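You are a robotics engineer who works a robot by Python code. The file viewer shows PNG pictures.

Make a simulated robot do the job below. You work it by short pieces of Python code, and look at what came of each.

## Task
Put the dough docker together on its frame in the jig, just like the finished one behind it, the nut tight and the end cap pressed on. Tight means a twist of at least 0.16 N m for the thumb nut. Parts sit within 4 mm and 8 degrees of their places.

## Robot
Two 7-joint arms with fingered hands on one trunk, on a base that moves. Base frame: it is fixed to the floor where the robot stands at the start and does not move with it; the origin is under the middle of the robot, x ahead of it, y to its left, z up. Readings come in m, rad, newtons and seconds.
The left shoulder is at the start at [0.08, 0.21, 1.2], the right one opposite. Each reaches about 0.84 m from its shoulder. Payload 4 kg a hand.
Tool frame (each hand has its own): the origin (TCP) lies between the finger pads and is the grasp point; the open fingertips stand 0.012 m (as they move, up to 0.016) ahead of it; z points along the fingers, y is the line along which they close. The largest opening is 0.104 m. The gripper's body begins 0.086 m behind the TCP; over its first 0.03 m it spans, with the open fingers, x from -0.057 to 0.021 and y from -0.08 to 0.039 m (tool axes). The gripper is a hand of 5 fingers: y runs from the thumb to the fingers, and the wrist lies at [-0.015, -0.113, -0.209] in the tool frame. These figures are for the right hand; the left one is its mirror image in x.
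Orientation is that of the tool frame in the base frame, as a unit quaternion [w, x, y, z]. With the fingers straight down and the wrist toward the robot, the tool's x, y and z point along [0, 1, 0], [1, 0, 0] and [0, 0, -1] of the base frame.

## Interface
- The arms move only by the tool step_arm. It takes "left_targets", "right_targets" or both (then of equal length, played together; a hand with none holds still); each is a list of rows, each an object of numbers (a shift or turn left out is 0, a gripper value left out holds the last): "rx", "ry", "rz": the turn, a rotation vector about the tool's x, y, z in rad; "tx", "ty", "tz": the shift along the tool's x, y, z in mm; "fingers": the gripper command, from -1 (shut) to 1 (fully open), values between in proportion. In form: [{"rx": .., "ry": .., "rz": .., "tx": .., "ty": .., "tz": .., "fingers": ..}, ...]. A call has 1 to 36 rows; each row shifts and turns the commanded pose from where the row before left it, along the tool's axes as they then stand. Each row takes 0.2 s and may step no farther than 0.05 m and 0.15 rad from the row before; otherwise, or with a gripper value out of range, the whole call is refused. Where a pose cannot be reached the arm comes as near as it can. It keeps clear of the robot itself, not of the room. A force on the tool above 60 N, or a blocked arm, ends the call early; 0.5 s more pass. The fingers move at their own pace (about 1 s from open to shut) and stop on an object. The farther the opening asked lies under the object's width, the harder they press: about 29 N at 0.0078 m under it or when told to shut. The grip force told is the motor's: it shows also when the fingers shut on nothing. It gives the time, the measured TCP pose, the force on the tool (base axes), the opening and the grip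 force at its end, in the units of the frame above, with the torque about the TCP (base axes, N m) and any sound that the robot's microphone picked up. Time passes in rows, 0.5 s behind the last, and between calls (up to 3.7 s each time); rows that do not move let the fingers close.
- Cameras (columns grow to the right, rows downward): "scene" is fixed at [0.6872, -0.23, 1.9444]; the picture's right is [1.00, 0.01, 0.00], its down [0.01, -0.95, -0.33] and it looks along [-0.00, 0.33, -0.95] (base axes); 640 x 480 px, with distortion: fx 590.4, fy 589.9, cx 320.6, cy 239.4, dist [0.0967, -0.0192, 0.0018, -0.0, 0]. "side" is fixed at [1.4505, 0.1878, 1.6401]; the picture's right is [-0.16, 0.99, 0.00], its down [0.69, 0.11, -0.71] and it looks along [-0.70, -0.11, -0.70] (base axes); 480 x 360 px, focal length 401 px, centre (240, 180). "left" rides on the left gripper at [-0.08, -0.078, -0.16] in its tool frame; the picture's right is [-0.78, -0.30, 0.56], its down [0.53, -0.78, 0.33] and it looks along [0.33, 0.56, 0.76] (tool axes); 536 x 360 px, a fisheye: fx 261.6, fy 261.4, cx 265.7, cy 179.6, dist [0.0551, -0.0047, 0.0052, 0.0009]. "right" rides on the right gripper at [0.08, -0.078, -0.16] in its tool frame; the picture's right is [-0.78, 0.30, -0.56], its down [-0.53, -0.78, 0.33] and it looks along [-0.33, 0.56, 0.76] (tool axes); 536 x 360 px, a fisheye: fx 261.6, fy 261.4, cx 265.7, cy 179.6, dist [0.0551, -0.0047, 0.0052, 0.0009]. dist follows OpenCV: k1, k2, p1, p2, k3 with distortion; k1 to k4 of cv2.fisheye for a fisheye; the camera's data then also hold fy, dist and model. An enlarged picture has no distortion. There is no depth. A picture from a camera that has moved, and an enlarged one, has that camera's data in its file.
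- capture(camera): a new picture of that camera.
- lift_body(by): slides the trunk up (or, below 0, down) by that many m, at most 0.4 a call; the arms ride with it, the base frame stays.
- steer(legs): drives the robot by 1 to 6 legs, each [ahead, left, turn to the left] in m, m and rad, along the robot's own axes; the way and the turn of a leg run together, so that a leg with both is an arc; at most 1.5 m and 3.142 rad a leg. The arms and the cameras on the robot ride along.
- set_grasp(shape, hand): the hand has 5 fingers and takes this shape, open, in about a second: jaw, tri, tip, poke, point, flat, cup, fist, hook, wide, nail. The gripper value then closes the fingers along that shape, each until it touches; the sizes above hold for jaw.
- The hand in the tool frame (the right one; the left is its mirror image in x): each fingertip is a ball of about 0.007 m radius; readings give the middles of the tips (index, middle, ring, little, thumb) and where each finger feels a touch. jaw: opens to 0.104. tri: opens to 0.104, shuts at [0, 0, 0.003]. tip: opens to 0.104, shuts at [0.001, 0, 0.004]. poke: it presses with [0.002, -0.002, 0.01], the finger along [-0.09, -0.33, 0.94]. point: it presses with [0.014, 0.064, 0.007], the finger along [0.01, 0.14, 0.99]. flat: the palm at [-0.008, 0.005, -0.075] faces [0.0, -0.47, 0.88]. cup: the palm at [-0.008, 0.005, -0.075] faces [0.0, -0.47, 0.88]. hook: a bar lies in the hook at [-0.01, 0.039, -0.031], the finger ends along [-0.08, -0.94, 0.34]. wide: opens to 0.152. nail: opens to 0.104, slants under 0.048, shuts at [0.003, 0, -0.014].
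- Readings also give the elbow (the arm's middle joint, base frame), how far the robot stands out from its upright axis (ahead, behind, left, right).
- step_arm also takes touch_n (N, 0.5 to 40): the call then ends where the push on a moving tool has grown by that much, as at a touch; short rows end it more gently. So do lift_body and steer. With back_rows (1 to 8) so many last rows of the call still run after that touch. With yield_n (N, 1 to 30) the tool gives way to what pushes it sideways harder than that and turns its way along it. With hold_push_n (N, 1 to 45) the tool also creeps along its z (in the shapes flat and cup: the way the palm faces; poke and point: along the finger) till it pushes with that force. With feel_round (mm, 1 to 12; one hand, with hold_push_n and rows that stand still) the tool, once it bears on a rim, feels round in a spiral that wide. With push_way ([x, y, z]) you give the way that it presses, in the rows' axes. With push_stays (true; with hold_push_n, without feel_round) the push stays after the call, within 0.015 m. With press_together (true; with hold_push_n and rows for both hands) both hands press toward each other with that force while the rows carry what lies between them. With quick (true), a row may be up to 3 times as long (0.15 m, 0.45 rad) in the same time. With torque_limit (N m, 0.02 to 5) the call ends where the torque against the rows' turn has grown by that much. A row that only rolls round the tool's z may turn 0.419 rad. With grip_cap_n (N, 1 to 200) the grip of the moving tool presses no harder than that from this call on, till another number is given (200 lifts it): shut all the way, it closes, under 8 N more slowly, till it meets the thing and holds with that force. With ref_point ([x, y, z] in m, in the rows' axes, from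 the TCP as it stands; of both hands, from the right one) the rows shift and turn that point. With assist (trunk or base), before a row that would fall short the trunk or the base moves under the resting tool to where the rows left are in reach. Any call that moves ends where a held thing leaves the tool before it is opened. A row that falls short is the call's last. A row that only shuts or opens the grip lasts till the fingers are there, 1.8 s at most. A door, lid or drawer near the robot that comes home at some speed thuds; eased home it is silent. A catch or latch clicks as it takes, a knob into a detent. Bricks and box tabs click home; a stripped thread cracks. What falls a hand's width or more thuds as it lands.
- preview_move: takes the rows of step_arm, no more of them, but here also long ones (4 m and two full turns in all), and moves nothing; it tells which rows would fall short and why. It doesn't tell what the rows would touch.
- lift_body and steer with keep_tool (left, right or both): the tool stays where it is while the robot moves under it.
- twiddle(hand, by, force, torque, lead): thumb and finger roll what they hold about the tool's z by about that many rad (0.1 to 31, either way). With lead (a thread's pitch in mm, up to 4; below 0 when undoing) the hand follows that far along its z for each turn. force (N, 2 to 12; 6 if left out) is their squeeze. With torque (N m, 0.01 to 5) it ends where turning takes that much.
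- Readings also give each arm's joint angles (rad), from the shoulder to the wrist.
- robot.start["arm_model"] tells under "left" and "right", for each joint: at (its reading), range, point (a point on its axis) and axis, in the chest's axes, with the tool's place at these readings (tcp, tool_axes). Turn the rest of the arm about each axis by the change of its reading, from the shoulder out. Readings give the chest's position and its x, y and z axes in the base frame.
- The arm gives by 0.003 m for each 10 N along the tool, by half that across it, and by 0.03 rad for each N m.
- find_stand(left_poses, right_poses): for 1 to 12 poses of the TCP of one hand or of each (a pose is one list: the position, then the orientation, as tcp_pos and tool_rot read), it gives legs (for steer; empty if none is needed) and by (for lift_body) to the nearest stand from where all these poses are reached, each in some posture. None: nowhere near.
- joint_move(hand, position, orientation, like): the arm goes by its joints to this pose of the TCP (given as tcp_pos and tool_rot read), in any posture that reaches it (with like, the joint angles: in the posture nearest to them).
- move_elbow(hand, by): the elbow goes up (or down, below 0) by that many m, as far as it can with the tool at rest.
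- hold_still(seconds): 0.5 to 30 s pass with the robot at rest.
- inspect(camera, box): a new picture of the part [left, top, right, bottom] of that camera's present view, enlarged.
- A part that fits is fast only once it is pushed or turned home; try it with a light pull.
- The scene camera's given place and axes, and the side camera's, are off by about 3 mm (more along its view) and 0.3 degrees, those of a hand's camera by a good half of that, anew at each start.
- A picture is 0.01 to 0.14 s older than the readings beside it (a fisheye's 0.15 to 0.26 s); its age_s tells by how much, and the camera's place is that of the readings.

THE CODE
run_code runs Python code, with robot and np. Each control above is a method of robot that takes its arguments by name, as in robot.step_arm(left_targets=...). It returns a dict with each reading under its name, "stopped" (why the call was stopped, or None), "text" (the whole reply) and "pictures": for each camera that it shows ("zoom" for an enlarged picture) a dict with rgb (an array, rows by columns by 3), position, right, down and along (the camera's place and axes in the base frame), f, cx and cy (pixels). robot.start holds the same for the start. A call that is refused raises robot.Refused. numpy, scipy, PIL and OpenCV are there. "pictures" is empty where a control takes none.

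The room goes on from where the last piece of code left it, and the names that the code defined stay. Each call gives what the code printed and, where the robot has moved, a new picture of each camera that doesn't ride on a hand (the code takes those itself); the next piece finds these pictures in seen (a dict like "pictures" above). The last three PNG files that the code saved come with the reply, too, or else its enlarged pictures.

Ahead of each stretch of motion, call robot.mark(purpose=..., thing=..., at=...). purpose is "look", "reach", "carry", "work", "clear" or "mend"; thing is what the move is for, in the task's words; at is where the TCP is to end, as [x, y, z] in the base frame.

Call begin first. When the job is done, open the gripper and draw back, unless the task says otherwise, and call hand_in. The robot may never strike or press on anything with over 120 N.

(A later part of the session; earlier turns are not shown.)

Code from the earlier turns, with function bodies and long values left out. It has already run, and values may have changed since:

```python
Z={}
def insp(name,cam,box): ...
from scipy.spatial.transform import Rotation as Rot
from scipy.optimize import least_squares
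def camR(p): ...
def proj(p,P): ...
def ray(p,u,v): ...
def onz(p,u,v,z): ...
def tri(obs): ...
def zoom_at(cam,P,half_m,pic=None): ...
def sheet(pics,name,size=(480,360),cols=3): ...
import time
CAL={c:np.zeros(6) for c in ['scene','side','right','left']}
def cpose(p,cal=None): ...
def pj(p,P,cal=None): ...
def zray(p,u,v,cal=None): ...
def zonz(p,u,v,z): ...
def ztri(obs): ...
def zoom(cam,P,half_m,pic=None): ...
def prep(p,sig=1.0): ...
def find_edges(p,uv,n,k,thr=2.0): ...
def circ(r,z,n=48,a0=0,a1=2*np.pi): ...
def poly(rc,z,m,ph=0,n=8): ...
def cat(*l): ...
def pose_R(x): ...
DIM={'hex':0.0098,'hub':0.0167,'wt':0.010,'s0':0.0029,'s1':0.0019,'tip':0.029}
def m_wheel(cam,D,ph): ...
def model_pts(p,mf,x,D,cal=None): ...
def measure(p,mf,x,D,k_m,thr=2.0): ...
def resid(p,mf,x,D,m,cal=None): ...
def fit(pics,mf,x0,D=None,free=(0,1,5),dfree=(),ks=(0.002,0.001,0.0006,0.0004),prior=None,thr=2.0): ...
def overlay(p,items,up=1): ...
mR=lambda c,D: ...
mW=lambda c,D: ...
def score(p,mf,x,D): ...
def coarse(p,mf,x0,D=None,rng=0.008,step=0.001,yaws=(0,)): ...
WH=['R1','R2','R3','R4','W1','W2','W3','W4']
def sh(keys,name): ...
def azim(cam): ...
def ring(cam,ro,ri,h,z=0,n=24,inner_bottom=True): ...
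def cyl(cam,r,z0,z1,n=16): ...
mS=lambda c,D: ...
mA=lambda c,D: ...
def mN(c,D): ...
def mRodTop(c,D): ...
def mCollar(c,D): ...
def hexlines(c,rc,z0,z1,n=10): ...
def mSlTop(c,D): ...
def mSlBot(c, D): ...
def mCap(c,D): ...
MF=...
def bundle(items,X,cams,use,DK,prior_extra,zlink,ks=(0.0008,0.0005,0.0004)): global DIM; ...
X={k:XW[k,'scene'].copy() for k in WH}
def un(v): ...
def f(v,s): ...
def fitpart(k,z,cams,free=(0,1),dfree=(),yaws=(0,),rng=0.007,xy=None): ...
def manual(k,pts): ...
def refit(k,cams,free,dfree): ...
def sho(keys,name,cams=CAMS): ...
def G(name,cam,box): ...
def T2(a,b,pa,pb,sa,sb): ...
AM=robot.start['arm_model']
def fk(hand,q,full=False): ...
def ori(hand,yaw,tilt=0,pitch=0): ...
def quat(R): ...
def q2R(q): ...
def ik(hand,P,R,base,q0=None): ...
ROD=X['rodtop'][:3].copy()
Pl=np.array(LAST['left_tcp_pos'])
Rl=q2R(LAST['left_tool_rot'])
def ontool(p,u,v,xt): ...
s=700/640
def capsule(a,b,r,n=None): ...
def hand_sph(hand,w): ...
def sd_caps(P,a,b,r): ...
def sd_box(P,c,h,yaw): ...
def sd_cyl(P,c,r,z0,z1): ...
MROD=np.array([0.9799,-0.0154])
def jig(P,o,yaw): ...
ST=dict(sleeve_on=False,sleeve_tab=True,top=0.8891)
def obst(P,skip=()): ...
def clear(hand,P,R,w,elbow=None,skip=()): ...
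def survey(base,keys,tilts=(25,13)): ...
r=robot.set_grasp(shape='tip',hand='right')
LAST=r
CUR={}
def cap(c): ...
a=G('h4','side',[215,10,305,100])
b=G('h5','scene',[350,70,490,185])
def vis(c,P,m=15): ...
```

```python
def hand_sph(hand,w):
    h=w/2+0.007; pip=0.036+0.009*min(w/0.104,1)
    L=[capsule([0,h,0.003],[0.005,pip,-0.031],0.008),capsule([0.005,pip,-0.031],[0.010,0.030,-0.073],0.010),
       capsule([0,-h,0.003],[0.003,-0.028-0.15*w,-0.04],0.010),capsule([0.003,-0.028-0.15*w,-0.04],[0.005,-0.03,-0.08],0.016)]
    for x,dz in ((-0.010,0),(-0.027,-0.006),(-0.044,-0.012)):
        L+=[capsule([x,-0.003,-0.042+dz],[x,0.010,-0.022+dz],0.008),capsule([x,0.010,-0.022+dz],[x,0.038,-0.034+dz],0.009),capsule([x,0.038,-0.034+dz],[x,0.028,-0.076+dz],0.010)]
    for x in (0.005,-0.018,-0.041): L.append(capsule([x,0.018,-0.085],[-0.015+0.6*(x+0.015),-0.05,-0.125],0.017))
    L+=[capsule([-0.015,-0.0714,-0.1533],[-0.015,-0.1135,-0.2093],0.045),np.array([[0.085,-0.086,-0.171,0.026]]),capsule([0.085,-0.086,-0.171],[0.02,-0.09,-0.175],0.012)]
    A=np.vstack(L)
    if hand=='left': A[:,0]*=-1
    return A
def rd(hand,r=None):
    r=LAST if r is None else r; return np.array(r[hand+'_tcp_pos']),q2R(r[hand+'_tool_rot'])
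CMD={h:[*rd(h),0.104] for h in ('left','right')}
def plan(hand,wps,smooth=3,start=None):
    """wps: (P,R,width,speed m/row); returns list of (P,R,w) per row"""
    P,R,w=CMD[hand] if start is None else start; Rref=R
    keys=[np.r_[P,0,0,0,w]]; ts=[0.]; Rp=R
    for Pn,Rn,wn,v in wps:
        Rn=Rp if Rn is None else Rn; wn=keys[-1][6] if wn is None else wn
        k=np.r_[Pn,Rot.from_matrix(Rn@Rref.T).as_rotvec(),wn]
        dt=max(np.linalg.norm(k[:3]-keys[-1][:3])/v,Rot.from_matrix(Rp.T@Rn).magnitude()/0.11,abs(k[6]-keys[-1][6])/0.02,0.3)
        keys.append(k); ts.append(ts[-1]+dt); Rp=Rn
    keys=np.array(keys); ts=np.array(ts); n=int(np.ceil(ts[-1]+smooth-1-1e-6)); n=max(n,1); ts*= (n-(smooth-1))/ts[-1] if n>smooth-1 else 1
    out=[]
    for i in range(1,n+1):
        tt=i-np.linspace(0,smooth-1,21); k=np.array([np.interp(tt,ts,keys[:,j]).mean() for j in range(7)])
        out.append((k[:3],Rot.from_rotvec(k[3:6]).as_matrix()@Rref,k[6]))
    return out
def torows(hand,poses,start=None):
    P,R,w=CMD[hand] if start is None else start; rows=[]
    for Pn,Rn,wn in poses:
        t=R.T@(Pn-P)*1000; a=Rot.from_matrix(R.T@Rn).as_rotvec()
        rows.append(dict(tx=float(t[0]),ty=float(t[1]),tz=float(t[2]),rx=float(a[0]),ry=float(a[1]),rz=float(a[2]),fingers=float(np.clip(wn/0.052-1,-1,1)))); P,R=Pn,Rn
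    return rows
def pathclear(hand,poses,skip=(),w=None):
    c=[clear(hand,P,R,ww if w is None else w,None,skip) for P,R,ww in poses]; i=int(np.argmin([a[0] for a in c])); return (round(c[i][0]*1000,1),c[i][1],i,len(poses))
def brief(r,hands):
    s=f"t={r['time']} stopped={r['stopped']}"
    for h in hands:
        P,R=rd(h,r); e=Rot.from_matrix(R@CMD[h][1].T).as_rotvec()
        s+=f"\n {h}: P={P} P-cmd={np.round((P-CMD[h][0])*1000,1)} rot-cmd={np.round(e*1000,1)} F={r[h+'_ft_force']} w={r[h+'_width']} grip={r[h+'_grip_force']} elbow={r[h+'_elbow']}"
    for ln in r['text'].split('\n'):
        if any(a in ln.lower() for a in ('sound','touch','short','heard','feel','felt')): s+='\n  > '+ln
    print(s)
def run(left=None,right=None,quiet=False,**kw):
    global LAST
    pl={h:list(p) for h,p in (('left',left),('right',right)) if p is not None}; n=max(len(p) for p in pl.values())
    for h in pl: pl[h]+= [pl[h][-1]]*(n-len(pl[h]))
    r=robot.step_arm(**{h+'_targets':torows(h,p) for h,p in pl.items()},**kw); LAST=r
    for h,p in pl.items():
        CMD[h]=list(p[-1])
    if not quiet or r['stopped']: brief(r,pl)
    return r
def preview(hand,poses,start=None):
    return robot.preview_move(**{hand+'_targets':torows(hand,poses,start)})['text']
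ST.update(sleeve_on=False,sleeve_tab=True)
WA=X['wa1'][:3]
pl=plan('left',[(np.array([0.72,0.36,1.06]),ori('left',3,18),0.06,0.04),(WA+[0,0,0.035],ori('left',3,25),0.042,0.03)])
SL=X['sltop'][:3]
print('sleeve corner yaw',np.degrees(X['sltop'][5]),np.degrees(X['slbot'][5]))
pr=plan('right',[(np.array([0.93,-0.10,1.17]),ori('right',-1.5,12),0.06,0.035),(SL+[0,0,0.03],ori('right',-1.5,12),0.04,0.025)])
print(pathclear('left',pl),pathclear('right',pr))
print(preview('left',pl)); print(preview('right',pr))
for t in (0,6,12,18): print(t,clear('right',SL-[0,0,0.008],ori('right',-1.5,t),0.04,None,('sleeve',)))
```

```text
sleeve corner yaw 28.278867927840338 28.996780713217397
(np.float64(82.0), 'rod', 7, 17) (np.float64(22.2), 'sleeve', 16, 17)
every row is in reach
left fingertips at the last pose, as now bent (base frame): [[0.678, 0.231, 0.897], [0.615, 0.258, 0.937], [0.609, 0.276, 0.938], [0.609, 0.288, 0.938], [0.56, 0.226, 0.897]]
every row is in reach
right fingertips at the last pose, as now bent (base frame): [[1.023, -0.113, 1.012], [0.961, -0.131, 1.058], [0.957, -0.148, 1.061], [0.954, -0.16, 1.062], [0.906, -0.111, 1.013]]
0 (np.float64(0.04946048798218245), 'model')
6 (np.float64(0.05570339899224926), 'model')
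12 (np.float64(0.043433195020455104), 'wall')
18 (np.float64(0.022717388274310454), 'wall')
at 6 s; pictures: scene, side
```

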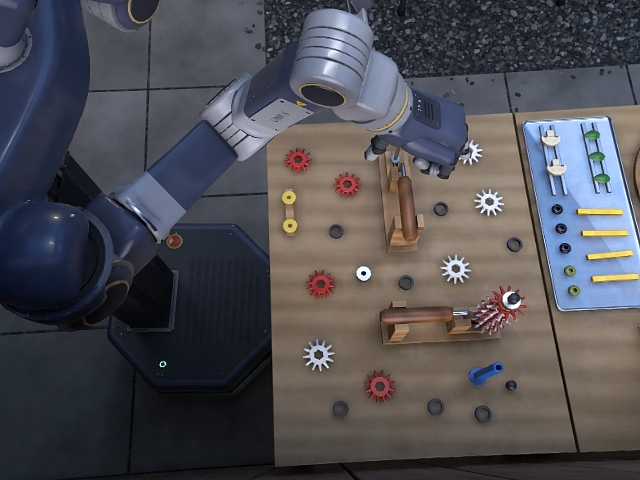

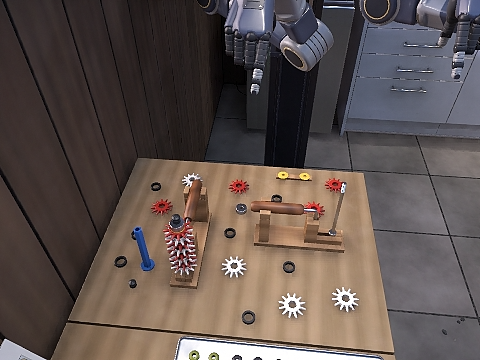

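```python
robot.mark(purpose='reach',thing='first washer',at=[0.620,0.2335,0.862])
r=run(left=pl[:9],right=pr[:9])
if r['stopped'] is None and r['right_elbow'][1]>-0.08:
    r=run(left=pl[9:],right=pr[9:])
print(r['text'])
cap('left');cap('right')
sheet([CUR['left'],CUR['right']],'v2.png',size=(900,620),cols=2)
```

```text
t=9.0 stopped=None
 left: P=[0.7046 0.3398 1.0386] P-cmd=[-1.4 -2.5  1.6] rot-cmd=[ 1.5 -3.2 -3. ] F=[0.4, 0.1, -0.1] w=0.0582 grip=0.2 elbow=[0.4131, 0.6302, 1.1079]
 right: P=[ 0.9251 -0.0927  1.1721] P-cmd=[-0.2 -2.3  1.1] rot-cmd=[-2.8 -1.2 -5.1] F=[-0.1, -0.7, 0.8] w=0.0632 grip=0.0 elbow=[0.661, 0.0953, 1.2627]
t=11.6 stopped=None
 left: P=[0.6194 0.229  0.8999] P-cmd=[-1.  -4.5  3.6] rot-cmd=[-4.6  3.7 -2.5] F=[0.4, 0.7, 0.1] w=0.0423 grip=0.0 elbow=[0.4087, 0.6118, 1.0847]
 right: P=[ 0.965  -0.1136  1.0153] P-cmd=[-1.1 -3.5  1.3] rot-cmd=[-1.   4.7 -4.6] F=[-0.1, -0.5, -0.5] w=0.0411 grip=0.0 elbow=[0.6624, 0.0665, 1.1936]
time: 11.6
left_tcp_pos: [0.6194, 0.229, 0.8999]
left_tool_rot: [0.157, 0.672, 0.707, -0.152]
left_ft_force: [0.4, 0.7, 0.1]
left_ft_torque: [-0.02, -0.02, -0.02]
left_width: 0.0423
left_grip_force: 0.0
left_shape: tip
left_fingertips: [[0.0, 0.0286, 0.0046], [0.0091, -0.0031, -0.0472], [0.0249, -0.0077, -0.0563], [0.0363, -0.0081, -0.0607], [0.0001, -0.0296, 0.0029]]
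left_joint angles: [1.464, 0.85, -2.564, 2.258, -0.19, -0.998, 1.644]
left_elbow: [0.4087, 0.6118, 1.0847]
right_tcp_pos: [0.965, -0.1136, 1.0153]
right_tool_rot: [-0.074, 0.714, 0.692, 0.073]
right_ft_force: [-0.1, -0.5, -0.5]
right_ft_torque: [-0.05, -0.02, 0.0]
right_width: 0.0411
right_grip_force: 0.0
right_shape: tip
right_fingertips: [[-0.0004, 0.0271, 0.0037], [-0.0091, -0.0036, -0.0465], [-0.0251, -0.0067, -0.0567], [-0.0356, -0.0079, -0.0621], [-0.0002, -0.0278, 0.0031]]
right_joint angles: [-0.326, 1.321, 1.403, 1.204, -0.67, -1.328, -0.805]
right_elbow: [0.6624, 0.0665, 1.1936]
left joints allow a turn about the tool's z of: [5.76, -1.047]
right joints allow a turn about the tool's z of: [1.92, -1.222]
trunk travel left (down, up): [-0.645, 0.195]
robot x, y, heading: [0.318, 0.1674, 0.004]
stands out: [0.701, 0.27, 0.515, 0.389]
chest position: [0.3183, 0.1665, 1.2699]
chest axes: [[1.0, 0.0016, -0.0024], [-0.0016, 1.0, -0.0004], [0.0024, 0.0004, 1.0]]
at 12 s; pictures: scene, side, v2.png
```

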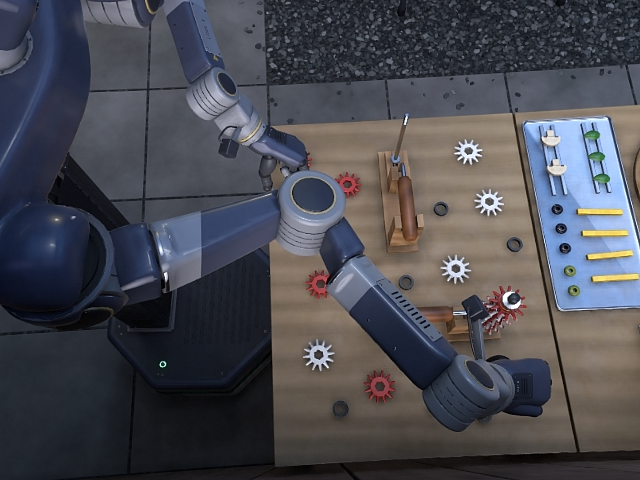

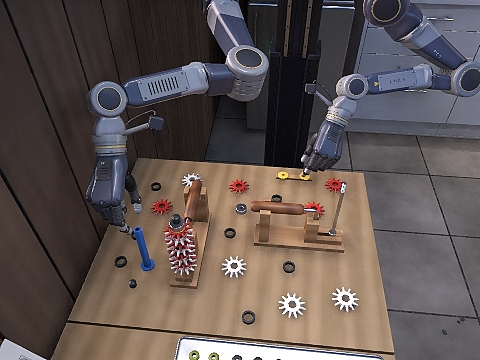

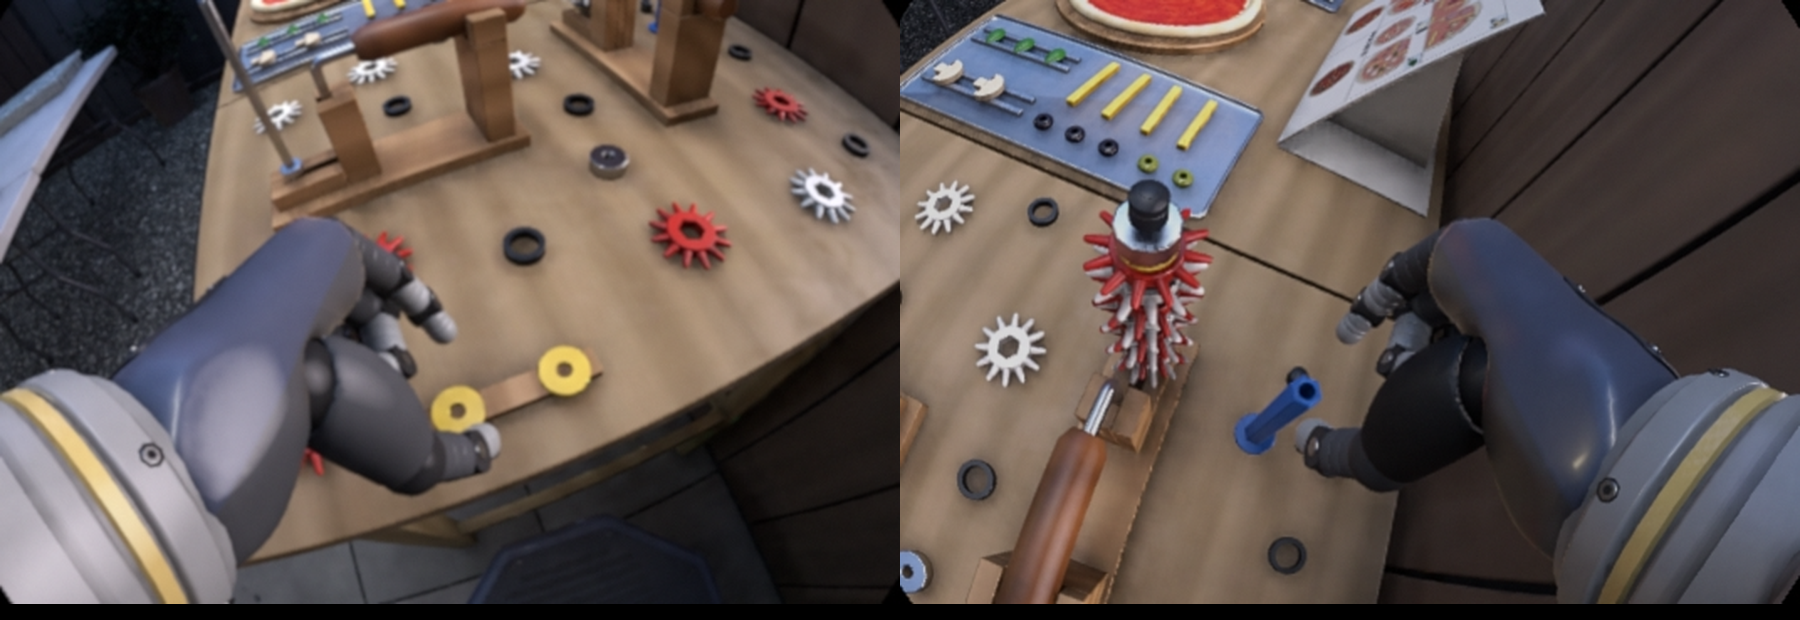

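```python
TABLE=set(WH+['S%d'%i for i in range(1,8)]+['wa1','wa2','nut','cap','sltop','slbot'])
MOUNT={}
for h in ('left','right'):
    P,R=rd(h); p=CUR[h]; MOUNT[h]=(R.T@(p['position']-P),camR(p)@R)   # cam position in tool, cam rows in tool axes
    print(h,MOUNT[h])
def occluded(h,P,w):
    Pt,Rt=rd(h); A=hand_sph(h,w); Q=A[:,:3]@Rt.T+Pt; C=CUR[h]['position']; d=P-C; L=np.linalg.norm(d); d/=L
    t=(Q-C)@d; dist=np.linalg.norm(Q-C-t[:,None]*d,axis=1); return bool(np.any((dist<A[:,3])&(t>0.04)&(t<L)))
def pnp(h,keys=None,show=None,maxd=0.5,verbose=True):
    """camera correction for the present picture of hand h from parts of known place"""
    global CAL
    cap(h); w=LAST[h+'_width']
    keys=[k for k in (TABLE if keys is None else keys) if vis(h,X[k][:3],12) and not occluded(h,X[k][:3],w) and np.linalg.norm(X[k][:3]-CUR[h]['position'])<maxd]
    keys=sorted(keys,key=lambda k:np.linalg.norm(X[k][:3]-CUR[h]['position']))[:12]
    CAL[h]=CAL0[h].copy(); zs={}; ms={}
    for k in keys:
        z=zoom(h,X[k][:3],0.036 if k[0] in 'WR' else 0.024,CUR[h])
        x=coarse(z,MF[k],X[k],rng=0.005,step=0.0005); x,D,q,m=fit([z],MF[k],x,free=(0,1,2),ks=(0.0008,0.0005),prior=lambda y:(y[2:3]-X[k][2])*100)
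        if q[0][0]>0.42*q[0][1]: zs[k]=z; ms[k]=m[0]
    def f(v,s):
        r=[]
        for k in ms:
            e=resid(zs[k],MF[k],X[k],DIM,ms[k],v*1e-3); r.append(np.sign(e)*s*np.sqrt(np.log1p((e/s)**2))/0.3)
        return np.concatenate(r+[(v-CAL0[h]*1e3)/np.array([4,4,4,2,2,2])])
    v=CAL0[h]*1e3
    for s_ in (3,0.5,0.15): o=least_squares(f,v,args=(s_,),max_nfev=15); v=o.x
    CAL[h]=v*1e-3; sd=np.sqrt(np.diag(np.linalg.inv(o.jac.T@o.jac)))
    pc=dict(CUR[h]); pc['cam']=h; Rc,C=cpose(pc); 
    LOG.append(dict(h=h,Rc=Rc,C=C,rd=rd(h),cal=CAL[h].copy(),sd=sd,q=LAST[h+'_joint angles'],t=LAST['time']))
    if verbose: print(' pnp',h,np.round(v,2),'sd',np.round(sd,2),{k:round(float(np.median(abs(resid(zs[k],MF[k],X[k],DIM,ms[k])))),2) for k in ms})
    return Rc,C
CAL0={h:CAL[h].copy() for h in ('left','right')}; LOG=[]
for h in ('left','right'): pnp(h)
def tips(h,r=None):
    r=LAST if r is None else r; P,R=rd(h,r); t=np.array(r[h+'_fingertips']); return t[[0,4]]@R.T+P
ims=[];TZ={}
for h in ('left','right'):
    tp=tips(h); mid=tp.mean(0)
    for c in (h,'side'):
        z=zoom(c,mid,0.04,CUR[h] if c==h else None); TZ[h,c]=z
        R_,C_=cpose(z); pts=[]
        for t in tp:
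            d=t-C_; d/=np.linalg.norm(d); a=np.cross(d,[0,0,1]);a/=np.linalg.norm(a);b=np.cross(d,a); an=np.linspace(0,2*np.pi,40)
            pts.append(t+0.007*(np.cos(an)[:,None]*a+np.sin(an)[:,None]*b))
        ims.append(overlay(z,[np.vstack(pts)],2))
sheet(ims,'v3.png',size=(900,700),cols=2)
```

```text
left (array([-0.0799, -0.0765, -0.1599]), array([[-0.7752, -0.2953,  0.5585],
       [ 0.5357, -0.7758,  0.3333],
       [ 0.3348,  0.5576,  0.7596]]))
right (array([ 0.0789, -0.0764, -0.1589]), array([[-0.776 ,  0.2972, -0.5564],
       [-0.5365, -0.7748,  0.3344],
       [-0.3317,  0.558 ,  0.7607]]))
 pnp left [ 0.84 -0.56  4.03  0.45  0.73  0.92] sd [0.28 0.19 0.13 0.07 0.09 0.09] {'wa2': 0.09, 'S1': 0.04, 'R3': 0.05, 'nut': 0.44, 'W4': 0.07, 'S3': 0.11, 'S2': 0.08, 'S5': 0.1, 'R4': 0.1}
 pnp right [ 1.04 -1.56 -1.36  0.09  2.06 -2.56] sd [0.37 0.47 0.16 0.14 0.11 0.13] {'sltop': 0.04, 'S6': 0.05, 'slbot': 0.08, 'cap': 0.03, 'S3': 0.04, 'W3': 0.05, 'S4': 0.06, 'W2': 0.04}
at 12 s; pictures: v3.png
```

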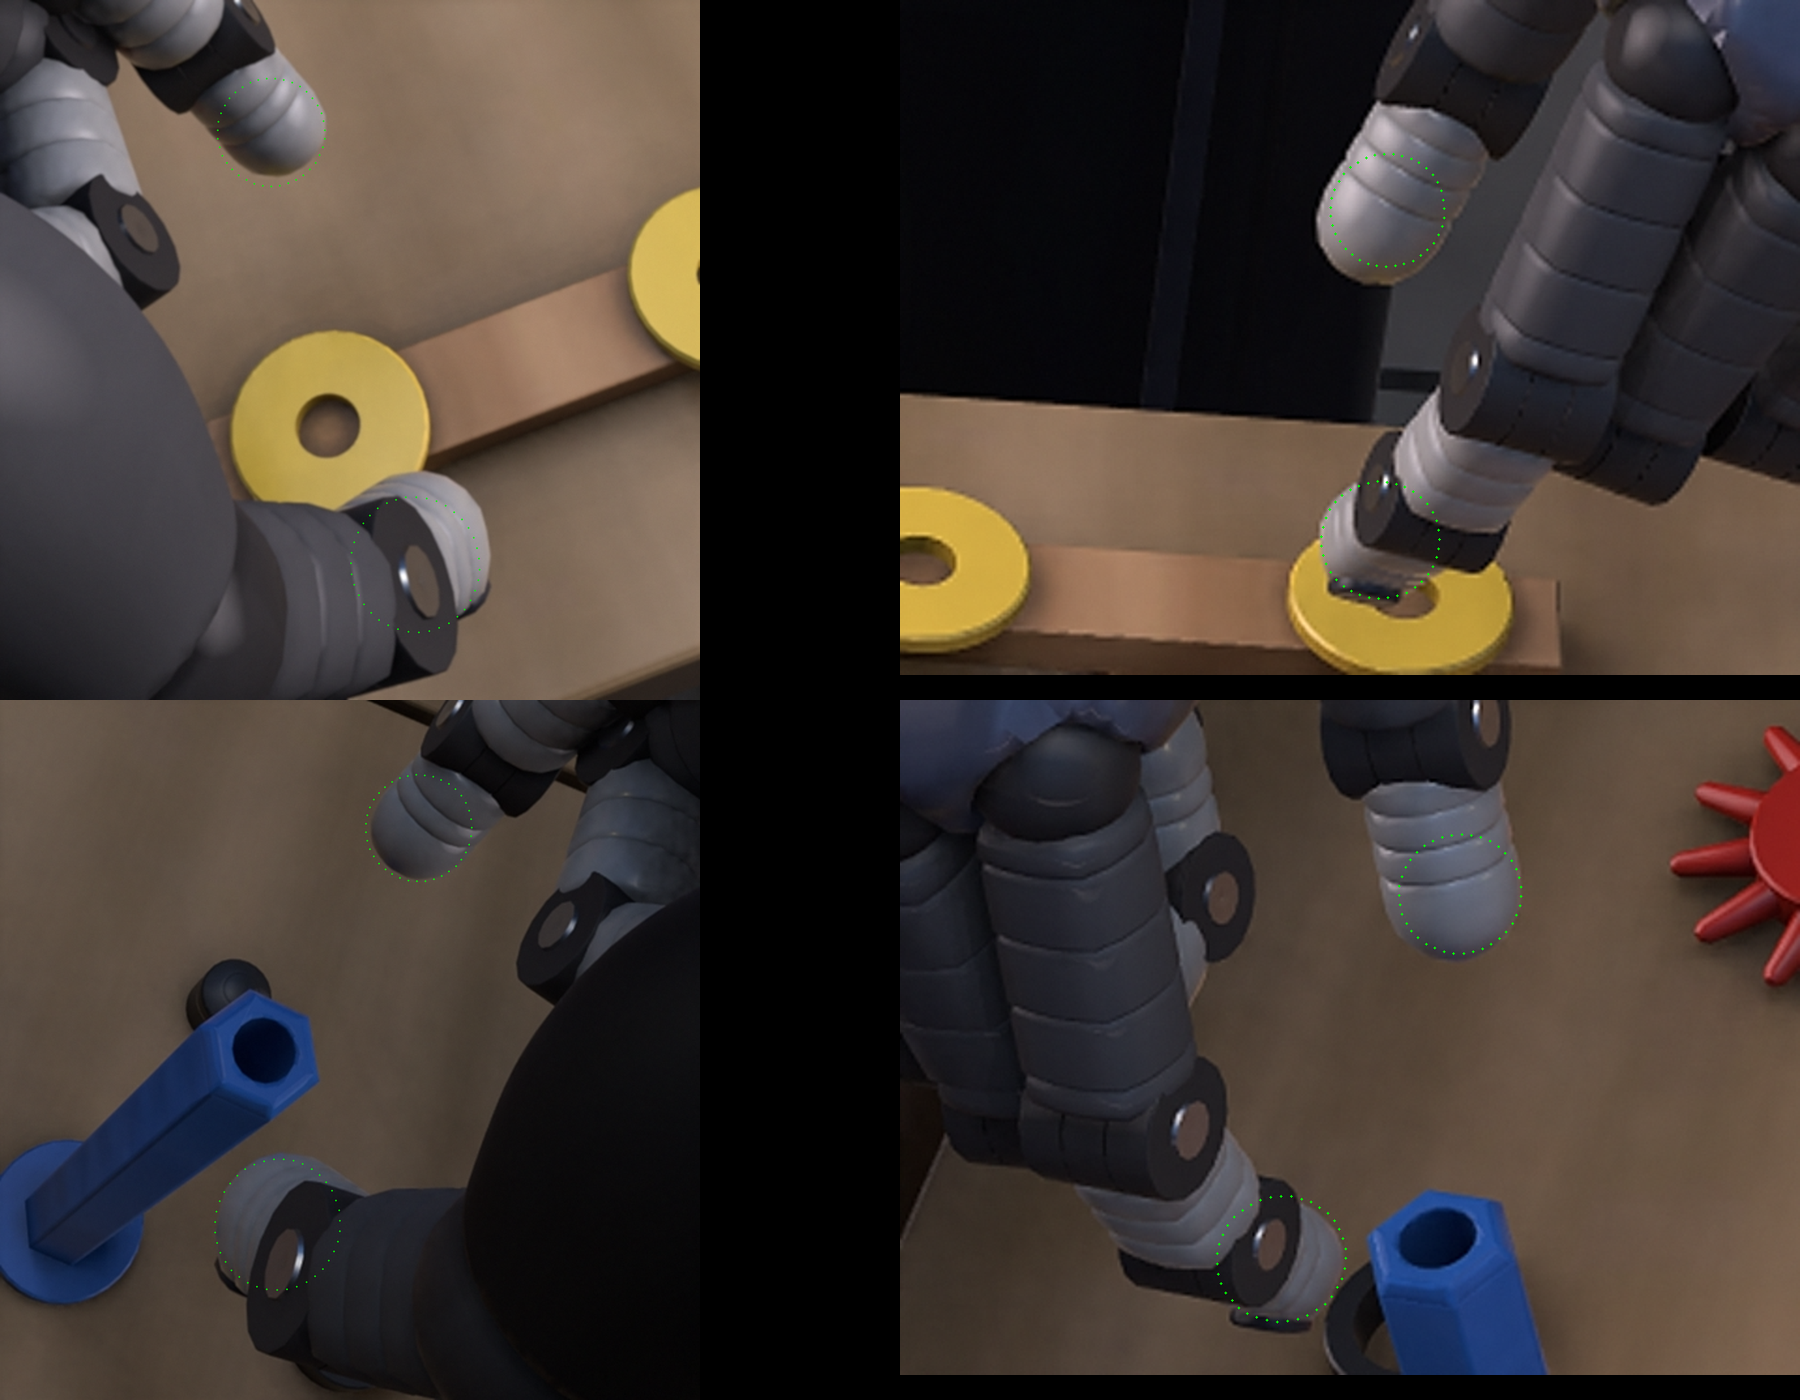

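```python
r=robot.capture(camera='left'); print(r.keys()); print(r['text'])
for rows in ([{'tx':0}],[{'tx':300}],[{'ty':300}],[{'tz':-300}],[{'tz':-200,'ry':0.4}]):
    r=robot.preview_move(left_targets=rows); print(rows,r['text'])
print(r.keys()); print(rd('left')[1],CMD['left'][1])
```

```text
dict_keys(['stopped', 'text', 'taken', 'pictures'])
taken
[{'tx': 0}] every row is in reach
left fingertips at the last pose, as now bent (base frame): [[0.648, 0.23, 0.895], [0.614, 0.258, 0.937], [0.61, 0.276, 0.938], [0.609, 0.288, 0.938], [0.591, 0.228, 0.896]]
[{'tx': 300}] left hand would fall short: row 1 (row 1: joint 3 at its end (1 is at the shoulder); short by 0.284 m and 0.0 rad; another posture of the arm reaches the last pose; with assist the robot looks for a place from which the rows are in reach)
left fingertips at the last pose, as now bent (base frame): [[0.634, 0.501, 0.767], [0.601, 0.529, 0.81], [0.597, 0.548, 0.811], [0.595, 0.56, 0.811], [0.577, 0.499, 0.768]]
[{'ty': 300}] every row is in reach
left fingertips at the last pose, as now bent (base frame): [[0.947, 0.245, 0.895], [0.914, 0.273, 0.937], [0.91, 0.292, 0.939], [0.908, 0.304, 0.938], [0.89, 0.243, 0.896]]
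[{'tz': -300}] left hand would fall short: row 1 (row 1: the arm would meet the robot's body; short by 0.208 m and 0.0 rad; another posture of the arm reaches the last pose; with assist the robot looks for a place from which the rows are in reach)
left fingertips at the last pose, as now bent (base frame): [[0.641, 0.357, 1.166], [0.608, 0.386, 1.209], [0.604, 0.404, 1.21], [0.602, 0.416, 1.21], [0.584, 0.355, 1.167]]
[{'tz': -200, 'ry': 0.4}] left hand would fall short: row 1 (row 1: the arm would meet the robot's body; short by 0.111 m and 0.209 rad; the last pose is in reach with the trunk moved by -0.1 m; with assist the robot looks for a place from which the rows are in reach)
left fingertips at the last pose, as now bent (base frame): [[0.643, 0.316, 1.075], [0.611, 0.326, 1.126], [0.607, 0.342, 1.134], [0.605, 0.353, 1.139], [0.586, 0.314, 1.076]]
dict_keys(['stopped', 'text', 'left hand would fall short', 'left fingertips at the last pose, as now bent (base frame)', 'pictures'])
[[-0.0468  0.9987  0.0177]
 [ 0.9032  0.0499 -0.4263]
 [-0.4266 -0.0039 -0.9044]] [[-0.0474  0.9986  0.0221]
 [ 0.9051  0.0523 -0.422 ]
 [-0.4226  0.     -0.9063]]
at 12 s; pictures: scene, side
```

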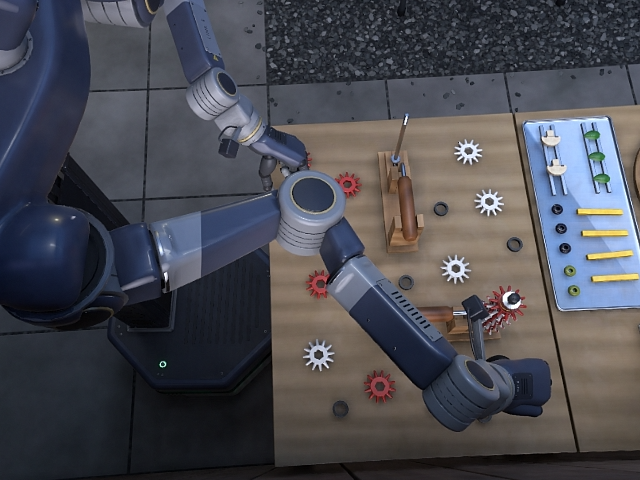

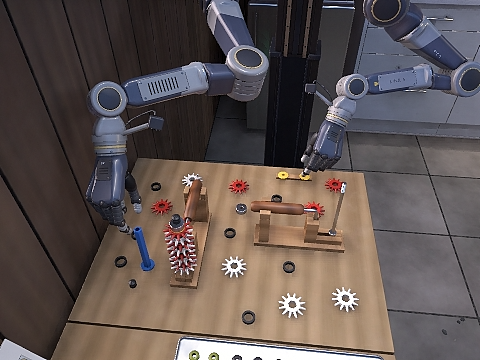

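```python
FK_='%s fingertips at the last pose, as now bent (base frame)'
def cmdR(h):
    g=lambda row:np.array(robot.preview_move(**{h+'_targets':[row]})[FK_%h]).mean(0)
    o=g({'tx':0}); a=g({'tz':-3900})-o; b=g({'ty':3900})-o
    z=-a/np.linalg.norm(a); y=b-z*(b@z); y/=np.linalg.norm(y)
    return np.c_[np.cross(y,z),y,z]
def sync(h,verbose=True):
    R=cmdR(h); P,Rm=rd(h)
    if verbose: print(' sync',h,'cmdR-tracked',np.round(Rot.from_matrix(R@CMD[h][1].T).as_rotvec()*1000,1),'meas-cmdR',np.round(Rot.from_matrix(Rm@R.T).as_rotvec()*1000,1))
    CMD[h][0]=P; CMD[h][1]=R
sync('left');sync('right')
BALL=np.array([0,0,0.0034])
R=ori('left',3,25); tgt=np.r_[WA[:2],0.8603]-R@BALL
pl=plan('left',[(tgt+[0,0,0.012],R,0.040,0.015),(tgt,R,0.040,0.007)],smooth=2)
print(len(pl),preview('left',pl))
up=plan('left',[(tgt+[0.003,0,0.025],R,0.0,0.012),(np.array([0.74,0.30,1.05]),R,0,0.035),(ROD+[0,0,0.03],R,0,0.03)],start=[tgt,R,0])
print(preview('left',pl+up))
```

```text
Traceback (most recent call last):
  File "code24", line 11, in <module>
    sync('left');sync('right')
    ~~~~^^^^^^^^
  File "code24", line 8, in sync
    R=cmdR(h); P,Rm=rd(h)
  File "code24", line 4, in cmdR
    o=g({'tx':0}); a=g({'tz':-3900})-o; b=g({'ty':3900})-o
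                     ~^^^^^^^^^^^^^^
  File "code24", line 3, in <lambda>
    g=lambda row:np.array(robot.preview_move(**{h+'_targets':[row]})[FK_%h]).mean(0)
                          ~~~~~~~~~~~~~~~~~~^^^^^^^^^^^^^^^^^^^^^^^^
Refused: -3900 is not a number from -1500 to 1500
at 12 s; pictures: scene, side
```

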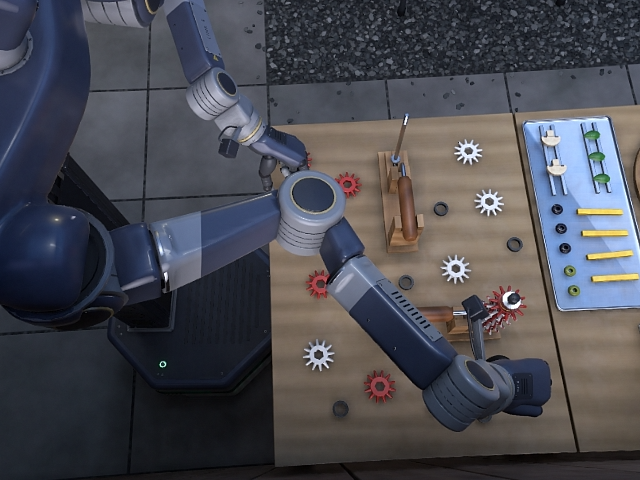

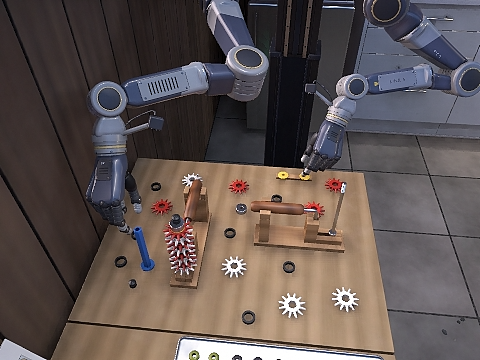

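```python
def cmdR(h):
    g=lambda row:np.array(robot.preview_move(**{h+'_targets':[row]})[FK_%h]).mean(0)
    o=g({'tx':0}); a=g({'tz':-1450})-o; b=g({'ty':1450})-o
    z=-a/np.linalg.norm(a); y=b-z*(b@z); y/=np.linalg.norm(y)
    return np.c_[np.cross(y,z),y,z]
t0=time.time(); sync('left');sync('right'); print(time.time()-t0)
BALL=np.array([0,0,0.0034])
R=ori('left',3,25); tgt=np.r_[WA[:2],0.8603]-R@BALL
pl=plan('left',[(tgt+[0,0,0.012],R,0.040,0.015),(tgt,R,0.040,0.007)],smooth=2)
print(len(pl),preview('left',pl))
up=plan('left',[(tgt+[0.003,0,0.025],R,0.0,0.012),(np.array([0.74,0.30,1.05]),R,0,0.035),(ROD+[0,0,0.03],R,0,0.03)],start=[tgt,R,0])
print(preview('left',pl+up))
```

```text
sync left cmdR-tracked [-2.8 -0.7 -1.6] meas-cmdR [-1.8  4.4 -0.9]
 sync right cmdR-tracked [ 1.4 -0.4 -1.1] meas-cmdR [-2.4  5.1 -3.6]
1.9290170669555664
5 left hand would fall short: row 3, 4 (row 3: joint 3 at its end (1 is at the shoulder); short by 0.009 m and 0.0 rad; another posture of the arm reaches the last pose; with assist the robot looks for a place from which the rows are in reach)
left fingertips at the last pose, as now bent (base frame): [[0.649, 0.236, 0.858], [0.615, 0.264, 0.901], [0.611, 0.282, 0.902], [0.61, 0.294, 0.902], [0.592, 0.233, 0.859]]
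left hand would fall short: row 3, 4 (row 3: joint 3 at its end (1 is at the shoulder); short by 0.009 m and 0.0 rad; another posture of the arm reaches the last pose; with assist the robot looks for a place from which the rows are in reach)
left fingertips at the last pose, as now bent (base frame): [[0.86, 0.306, 1.078], [0.826, 0.334, 1.121], [0.822, 0.352, 1.122], [0.82, 0.364, 1.122], [0.803, 0.303, 1.079]]
at 12 s; pictures: scene, side
```

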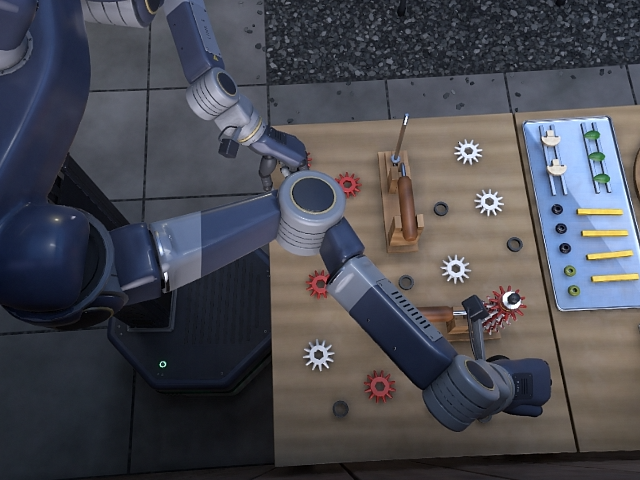

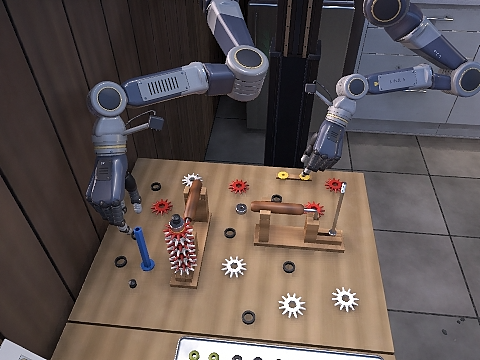

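```python
robot.mark(purpose='reach',thing='first washer',at=[0.620,0.2345,0.863])
r=robot.move_elbow(hand='left',by=-0.07); LAST=r; brief(r,['left']); print(r['left_joint angles'])
sync('left')
pl=plan('left',[(tgt+[0,0,0.012],R,0.040,0.015),(tgt,R,0.040,0.007)],smooth=2)
print(preview('left',pl+up)[:300])
```

```text
t=12.1 stopped=None
 left: P=[0.6193 0.229  0.8999] P-cmd=[-0.1  0.   0. ] rot-cmd=[-1.8  4.4 -0.9] F=[-0.1, -0.2, 0.1] w=0.0423 grip=0.0 elbow=[0.4087, 0.6118, 1.0847]
[1.464, 0.85, -2.564, 2.258, -0.19, -0.998, 1.644]
 sync left cmdR-tracked [0. 0. 0.] meas-cmdR [-1.8  4.4 -0.9]
left hand would fall short: row 3, 4 (row 3: joint 3 at its end (1 is at the shoulder); short by 0.008 m and 0.0 rad; another posture of the arm reaches the last pose; with assist the robot looks for a place from which the rows are in reach)
left fingertips at the last pose, as now bent (base frame)
at 12 s; pictures: scene, side
```

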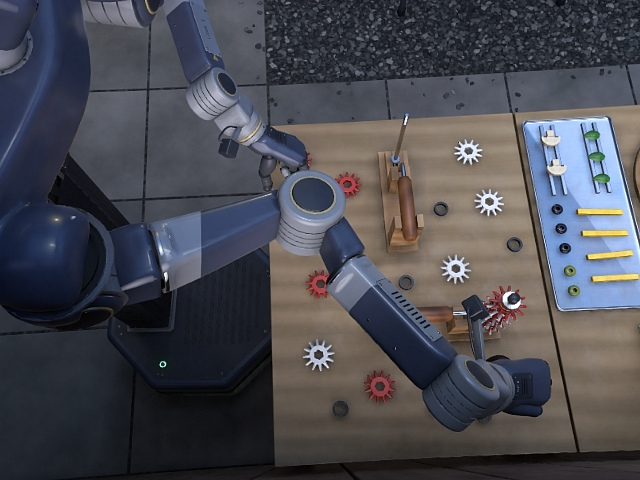

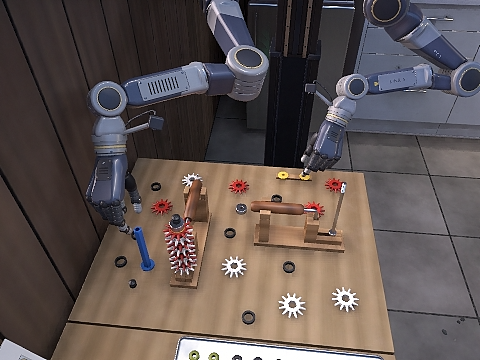

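```python
print([l for l in r['text'].split('\n') if 'elbow' in l or 'stop' in l])
def chest(r=None):
    r=LAST if r is None else r; return np.array(r['chest position']),np.array(r['chest axes']).T
def selfmotion(h,P,R,q0,n=14,step=0.12):
    c,A=chest(); Pc=A.T@(P-c); Rc=A.T@R; rg=np.array(AM[h]['range'])
    def F(q):
        p,r=fk(h,q); return np.r_[p-Pc,Rot.from_matrix(r@Rc.T).as_rotvec()*0.2]
    def Jf(q): return np.array([(F(q+1e-5*e)-F(q))/1e-5 for e in np.eye(7)]).T
    out=[]
    for sg in (1,-1):
        q=np.array(q0,float); prev=None
        for i in range(n):
            for _ in range(6): q=q-np.linalg.pinv(Jf(q))@F(q)
            el=A@fk(h,q,True)[2][3]+c; out.append((sg*i,q.copy(),el,bool(np.all((q>rg[:,0])&(q<rg[:,1])))))
            v=np.linalg.svd(Jf(q))[2][-1]
            v=v*(np.sign(v[2])*sg if prev is None else np.sign(v@prev)); prev=v; q=q+step*v
    return sorted(out,key=lambda a:a[0])
for P in (rd('left')[0],tgt):
    print(P)
    for i,q,el,ok in selfmotion('left',P,R,LAST['left_joint angles'],n=12,step=0.25)[6::2]: print(i,np.round(q,2),np.round(el,3),ok)
```

```text
['left_elbow: [0.4087, 0.6118, 1.0847]', 'right_elbow: [0.6624, 0.0665, 1.1936]']
[0.6193 0.229  0.8999]
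-5 [ 2.33  0.59 -2.93  2.26 -0.04 -0.93  0.89] [0.266 0.506 1.032] False
-3 [ 1.97  0.66 -2.74  2.26 -0.1  -0.94  1.17] [0.311 0.555 1.045] False
-1 [ 1.62  0.78 -2.6   2.26 -0.16 -0.98  1.47] [0.373 0.597 1.069] False
0 [ 1.46  0.85 -2.55  2.26 -0.18 -1.    1.64] [0.409 0.611 1.085] True
2 [ 1.15  1.02 -2.52  2.26 -0.22 -1.06  1.98] [0.491 0.622 1.128] True
4 [ 0.86  1.21 -2.54  2.26 -0.23 -1.13  2.34] [0.572 0.6   1.18 ] True
6 [ 0.57  1.39 -2.62  2.26 -0.21 -1.2   2.69] [0.639 0.546 1.233] False
8 [ 0.28  1.53 -2.74  2.26 -0.16 -1.26  3.03] [0.682 0.465 1.278] False
10 [-0.03  1.64 -2.9   2.26 -0.1  -1.31  3.36] [0.693 0.371 1.31 ] False
[0.6203 0.2349 0.8634]
-5 [ 2.33  0.62 -2.93  2.15 -0.04 -0.79  0.9 ] [0.26  0.51  1.038] False
-3 [ 1.99  0.68 -2.77  2.15 -0.14 -0.81  1.2 ] [0.305 0.558 1.05 ] False
-1 [ 1.66  0.79 -2.66  2.15 -0.22 -0.85  1.53] [0.366 0.598 1.071] False
0 [ 1.5   0.85 -2.62  2.15 -0.26 -0.88  1.7 ] [0.402 0.612 1.085] False
2 [ 1.19  1.   -2.59  2.15 -0.31 -0.97  2.04] [0.483 0.621 1.122] False
4 [ 0.88  1.16 -2.62  2.15 -0.33 -1.06  2.39] [0.565 0.599 1.166] False
6 [ 0.58  1.31 -2.69  2.15 -0.3  -1.17  2.73] [0.636 0.544 1.21 ] False
8 [ 0.27  1.43 -2.81  2.15 -0.24 -1.26  3.07] [0.682 0.463 1.248] False
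10 [-0.04  1.52 -2.96  2.15 -0.16 -1.32  3.4 ] [0.696 0.366 1.274] False
at 12 s; pictures: none, as the robot has not moved
```

```python
R=ori('left',-15,25); tgt=np.r_[WA[:2],0.8603]-R@BALL
pl=plan('left',[(tgt+[0,0,0.016],R,0.041,0.015),(tgt,R,0.041,0.007)],smooth=2)
up=plan('left',[(tgt+[0.003,0,0.025],R,0.0,0.012),(np.array([0.74,0.30,1.05]),R,0,0.035),(ROD+[0,0,0.03],R,0,0.03)],start=[tgt,R,0])
t=preview('left',pl+up); print(len(pl),t[:200])
def fingerview(h,name,P=None,half=0.03,cams=None):
    cap(h); tp=tips(h); mid=tp.mean(0) if P is None else P; ims=[]
    for c in (cams or (h,'side','scene')):
        z=zoom(c,mid,half,CUR[h] if c==h else None); TZ[h,c]=z
        if z is not None: ims.append(z)
    sheet(ims,name,size=(520,440),cols=3)
if t.startswith('every'):
    robot.mark(purpose='reach',thing='first washer',at=list(map(float,tgt)))
    r=run(left=pl); print(r['left_joint angles']); print(tips('left'),tips('left').mean(0)-np.r_[WA[:2],0.8598])
    fingerview('left','v4.png')
```

```text
7 every row is in reach
left fingertips at the last pose, as now bent (base frame): [[0.858, 0.297, 1.078], [0.835, 0.334, 1.121], [0.837, 0.353, 1.122], [0.839, 0.365, 1.122], [0.803, 0.313, 1.079]]
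t=14.0 stopped=None
 left: P=[0.6209 0.2359 0.8629] P-cmd=[ 0.1  1.  -0.5] rot-cmd=[-3.7  0.6  0.2] F=[-0.7, 0.9, 0.7] w=0.0412 grip=0.1 elbow=[0.4488, 0.6398, 1.1324]
  > left_touch: [-, -, -, -, [0.0062, -0.03, 0.0119]]
[1.321, 1.047, -2.489, 2.098, 0.016, -0.588, 1.496]
[[0.6464 0.2279 0.8595]
 [0.5935 0.2416 0.8601]] [-0.0005  0.0013 -0.    ]
at 14 s; pictures: scene, side, v4.png
```

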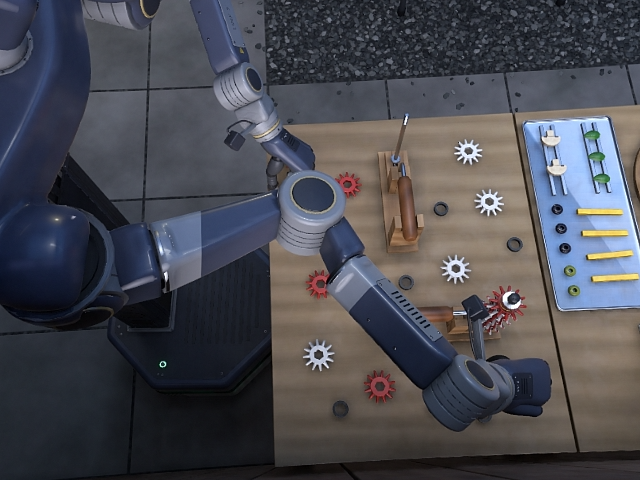

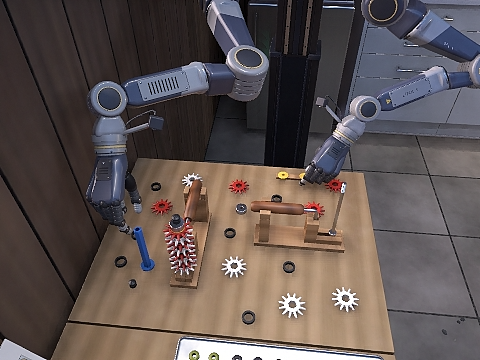

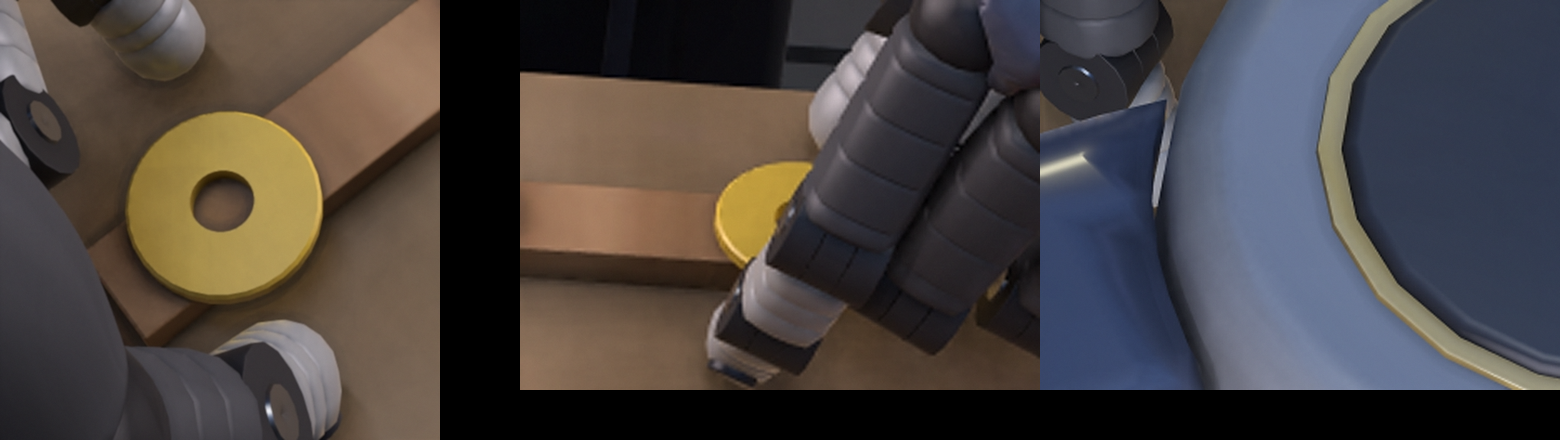

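```python
TABLE.discard('wa1')
Rc,C=pnp('left')
def shut(h,cap_n,w=0.0,n=1,**kw):
    P,R,_=CMD[h]; return run(**{h:[(P,R,w)]*n},grip_cap_n=cap_n,**kw)
robot.mark(purpose='reach',thing='first washer',at=list(map(float,tgt)))
r=shut('left',6); print(r['left_fingertips'])
fingerview('left','v5.png',cams=('left','side'))
```

```text
pnp left [ 0.89  1.97  3.56 -0.08  0.06  0.86] sd [0.24 0.15 0.11 0.07 0.07 0.07] {'wa2': 0.07, 'S1': 0.07, 'R3': 0.05, 'nut': 0.38, 'W4': 0.09, 'S3': 0.1, 'S2': 0.1, 'W1': 0.09, 'R4': 0.1, 'S5': 0.07}
t=15.3 stopped=None
 left: P=[0.621  0.2355 0.8628] P-cmd=[ 0.2  0.6 -0.6] rot-cmd=[-1.8  2.1  1.4] F=[-0.1, -0.8, 1.3] w=0.0223 grip=2.9 elbow=[0.4502, 0.6408, 1.1334]
  > left_touch: [[-0.0002, 0.0126, 0.0036], -, -, -, [0.0006, -0.0143, 0.0044]]
[[-0.0002, 0.0172, 0.0035], [0.009, -0.0041, -0.0486], [0.0259, -0.0069, -0.0569], [0.0358, -0.0075, -0.0634], [-0.001, -0.0196, 0.0027]]
at 15 s; pictures: scene, side, v5.png
```

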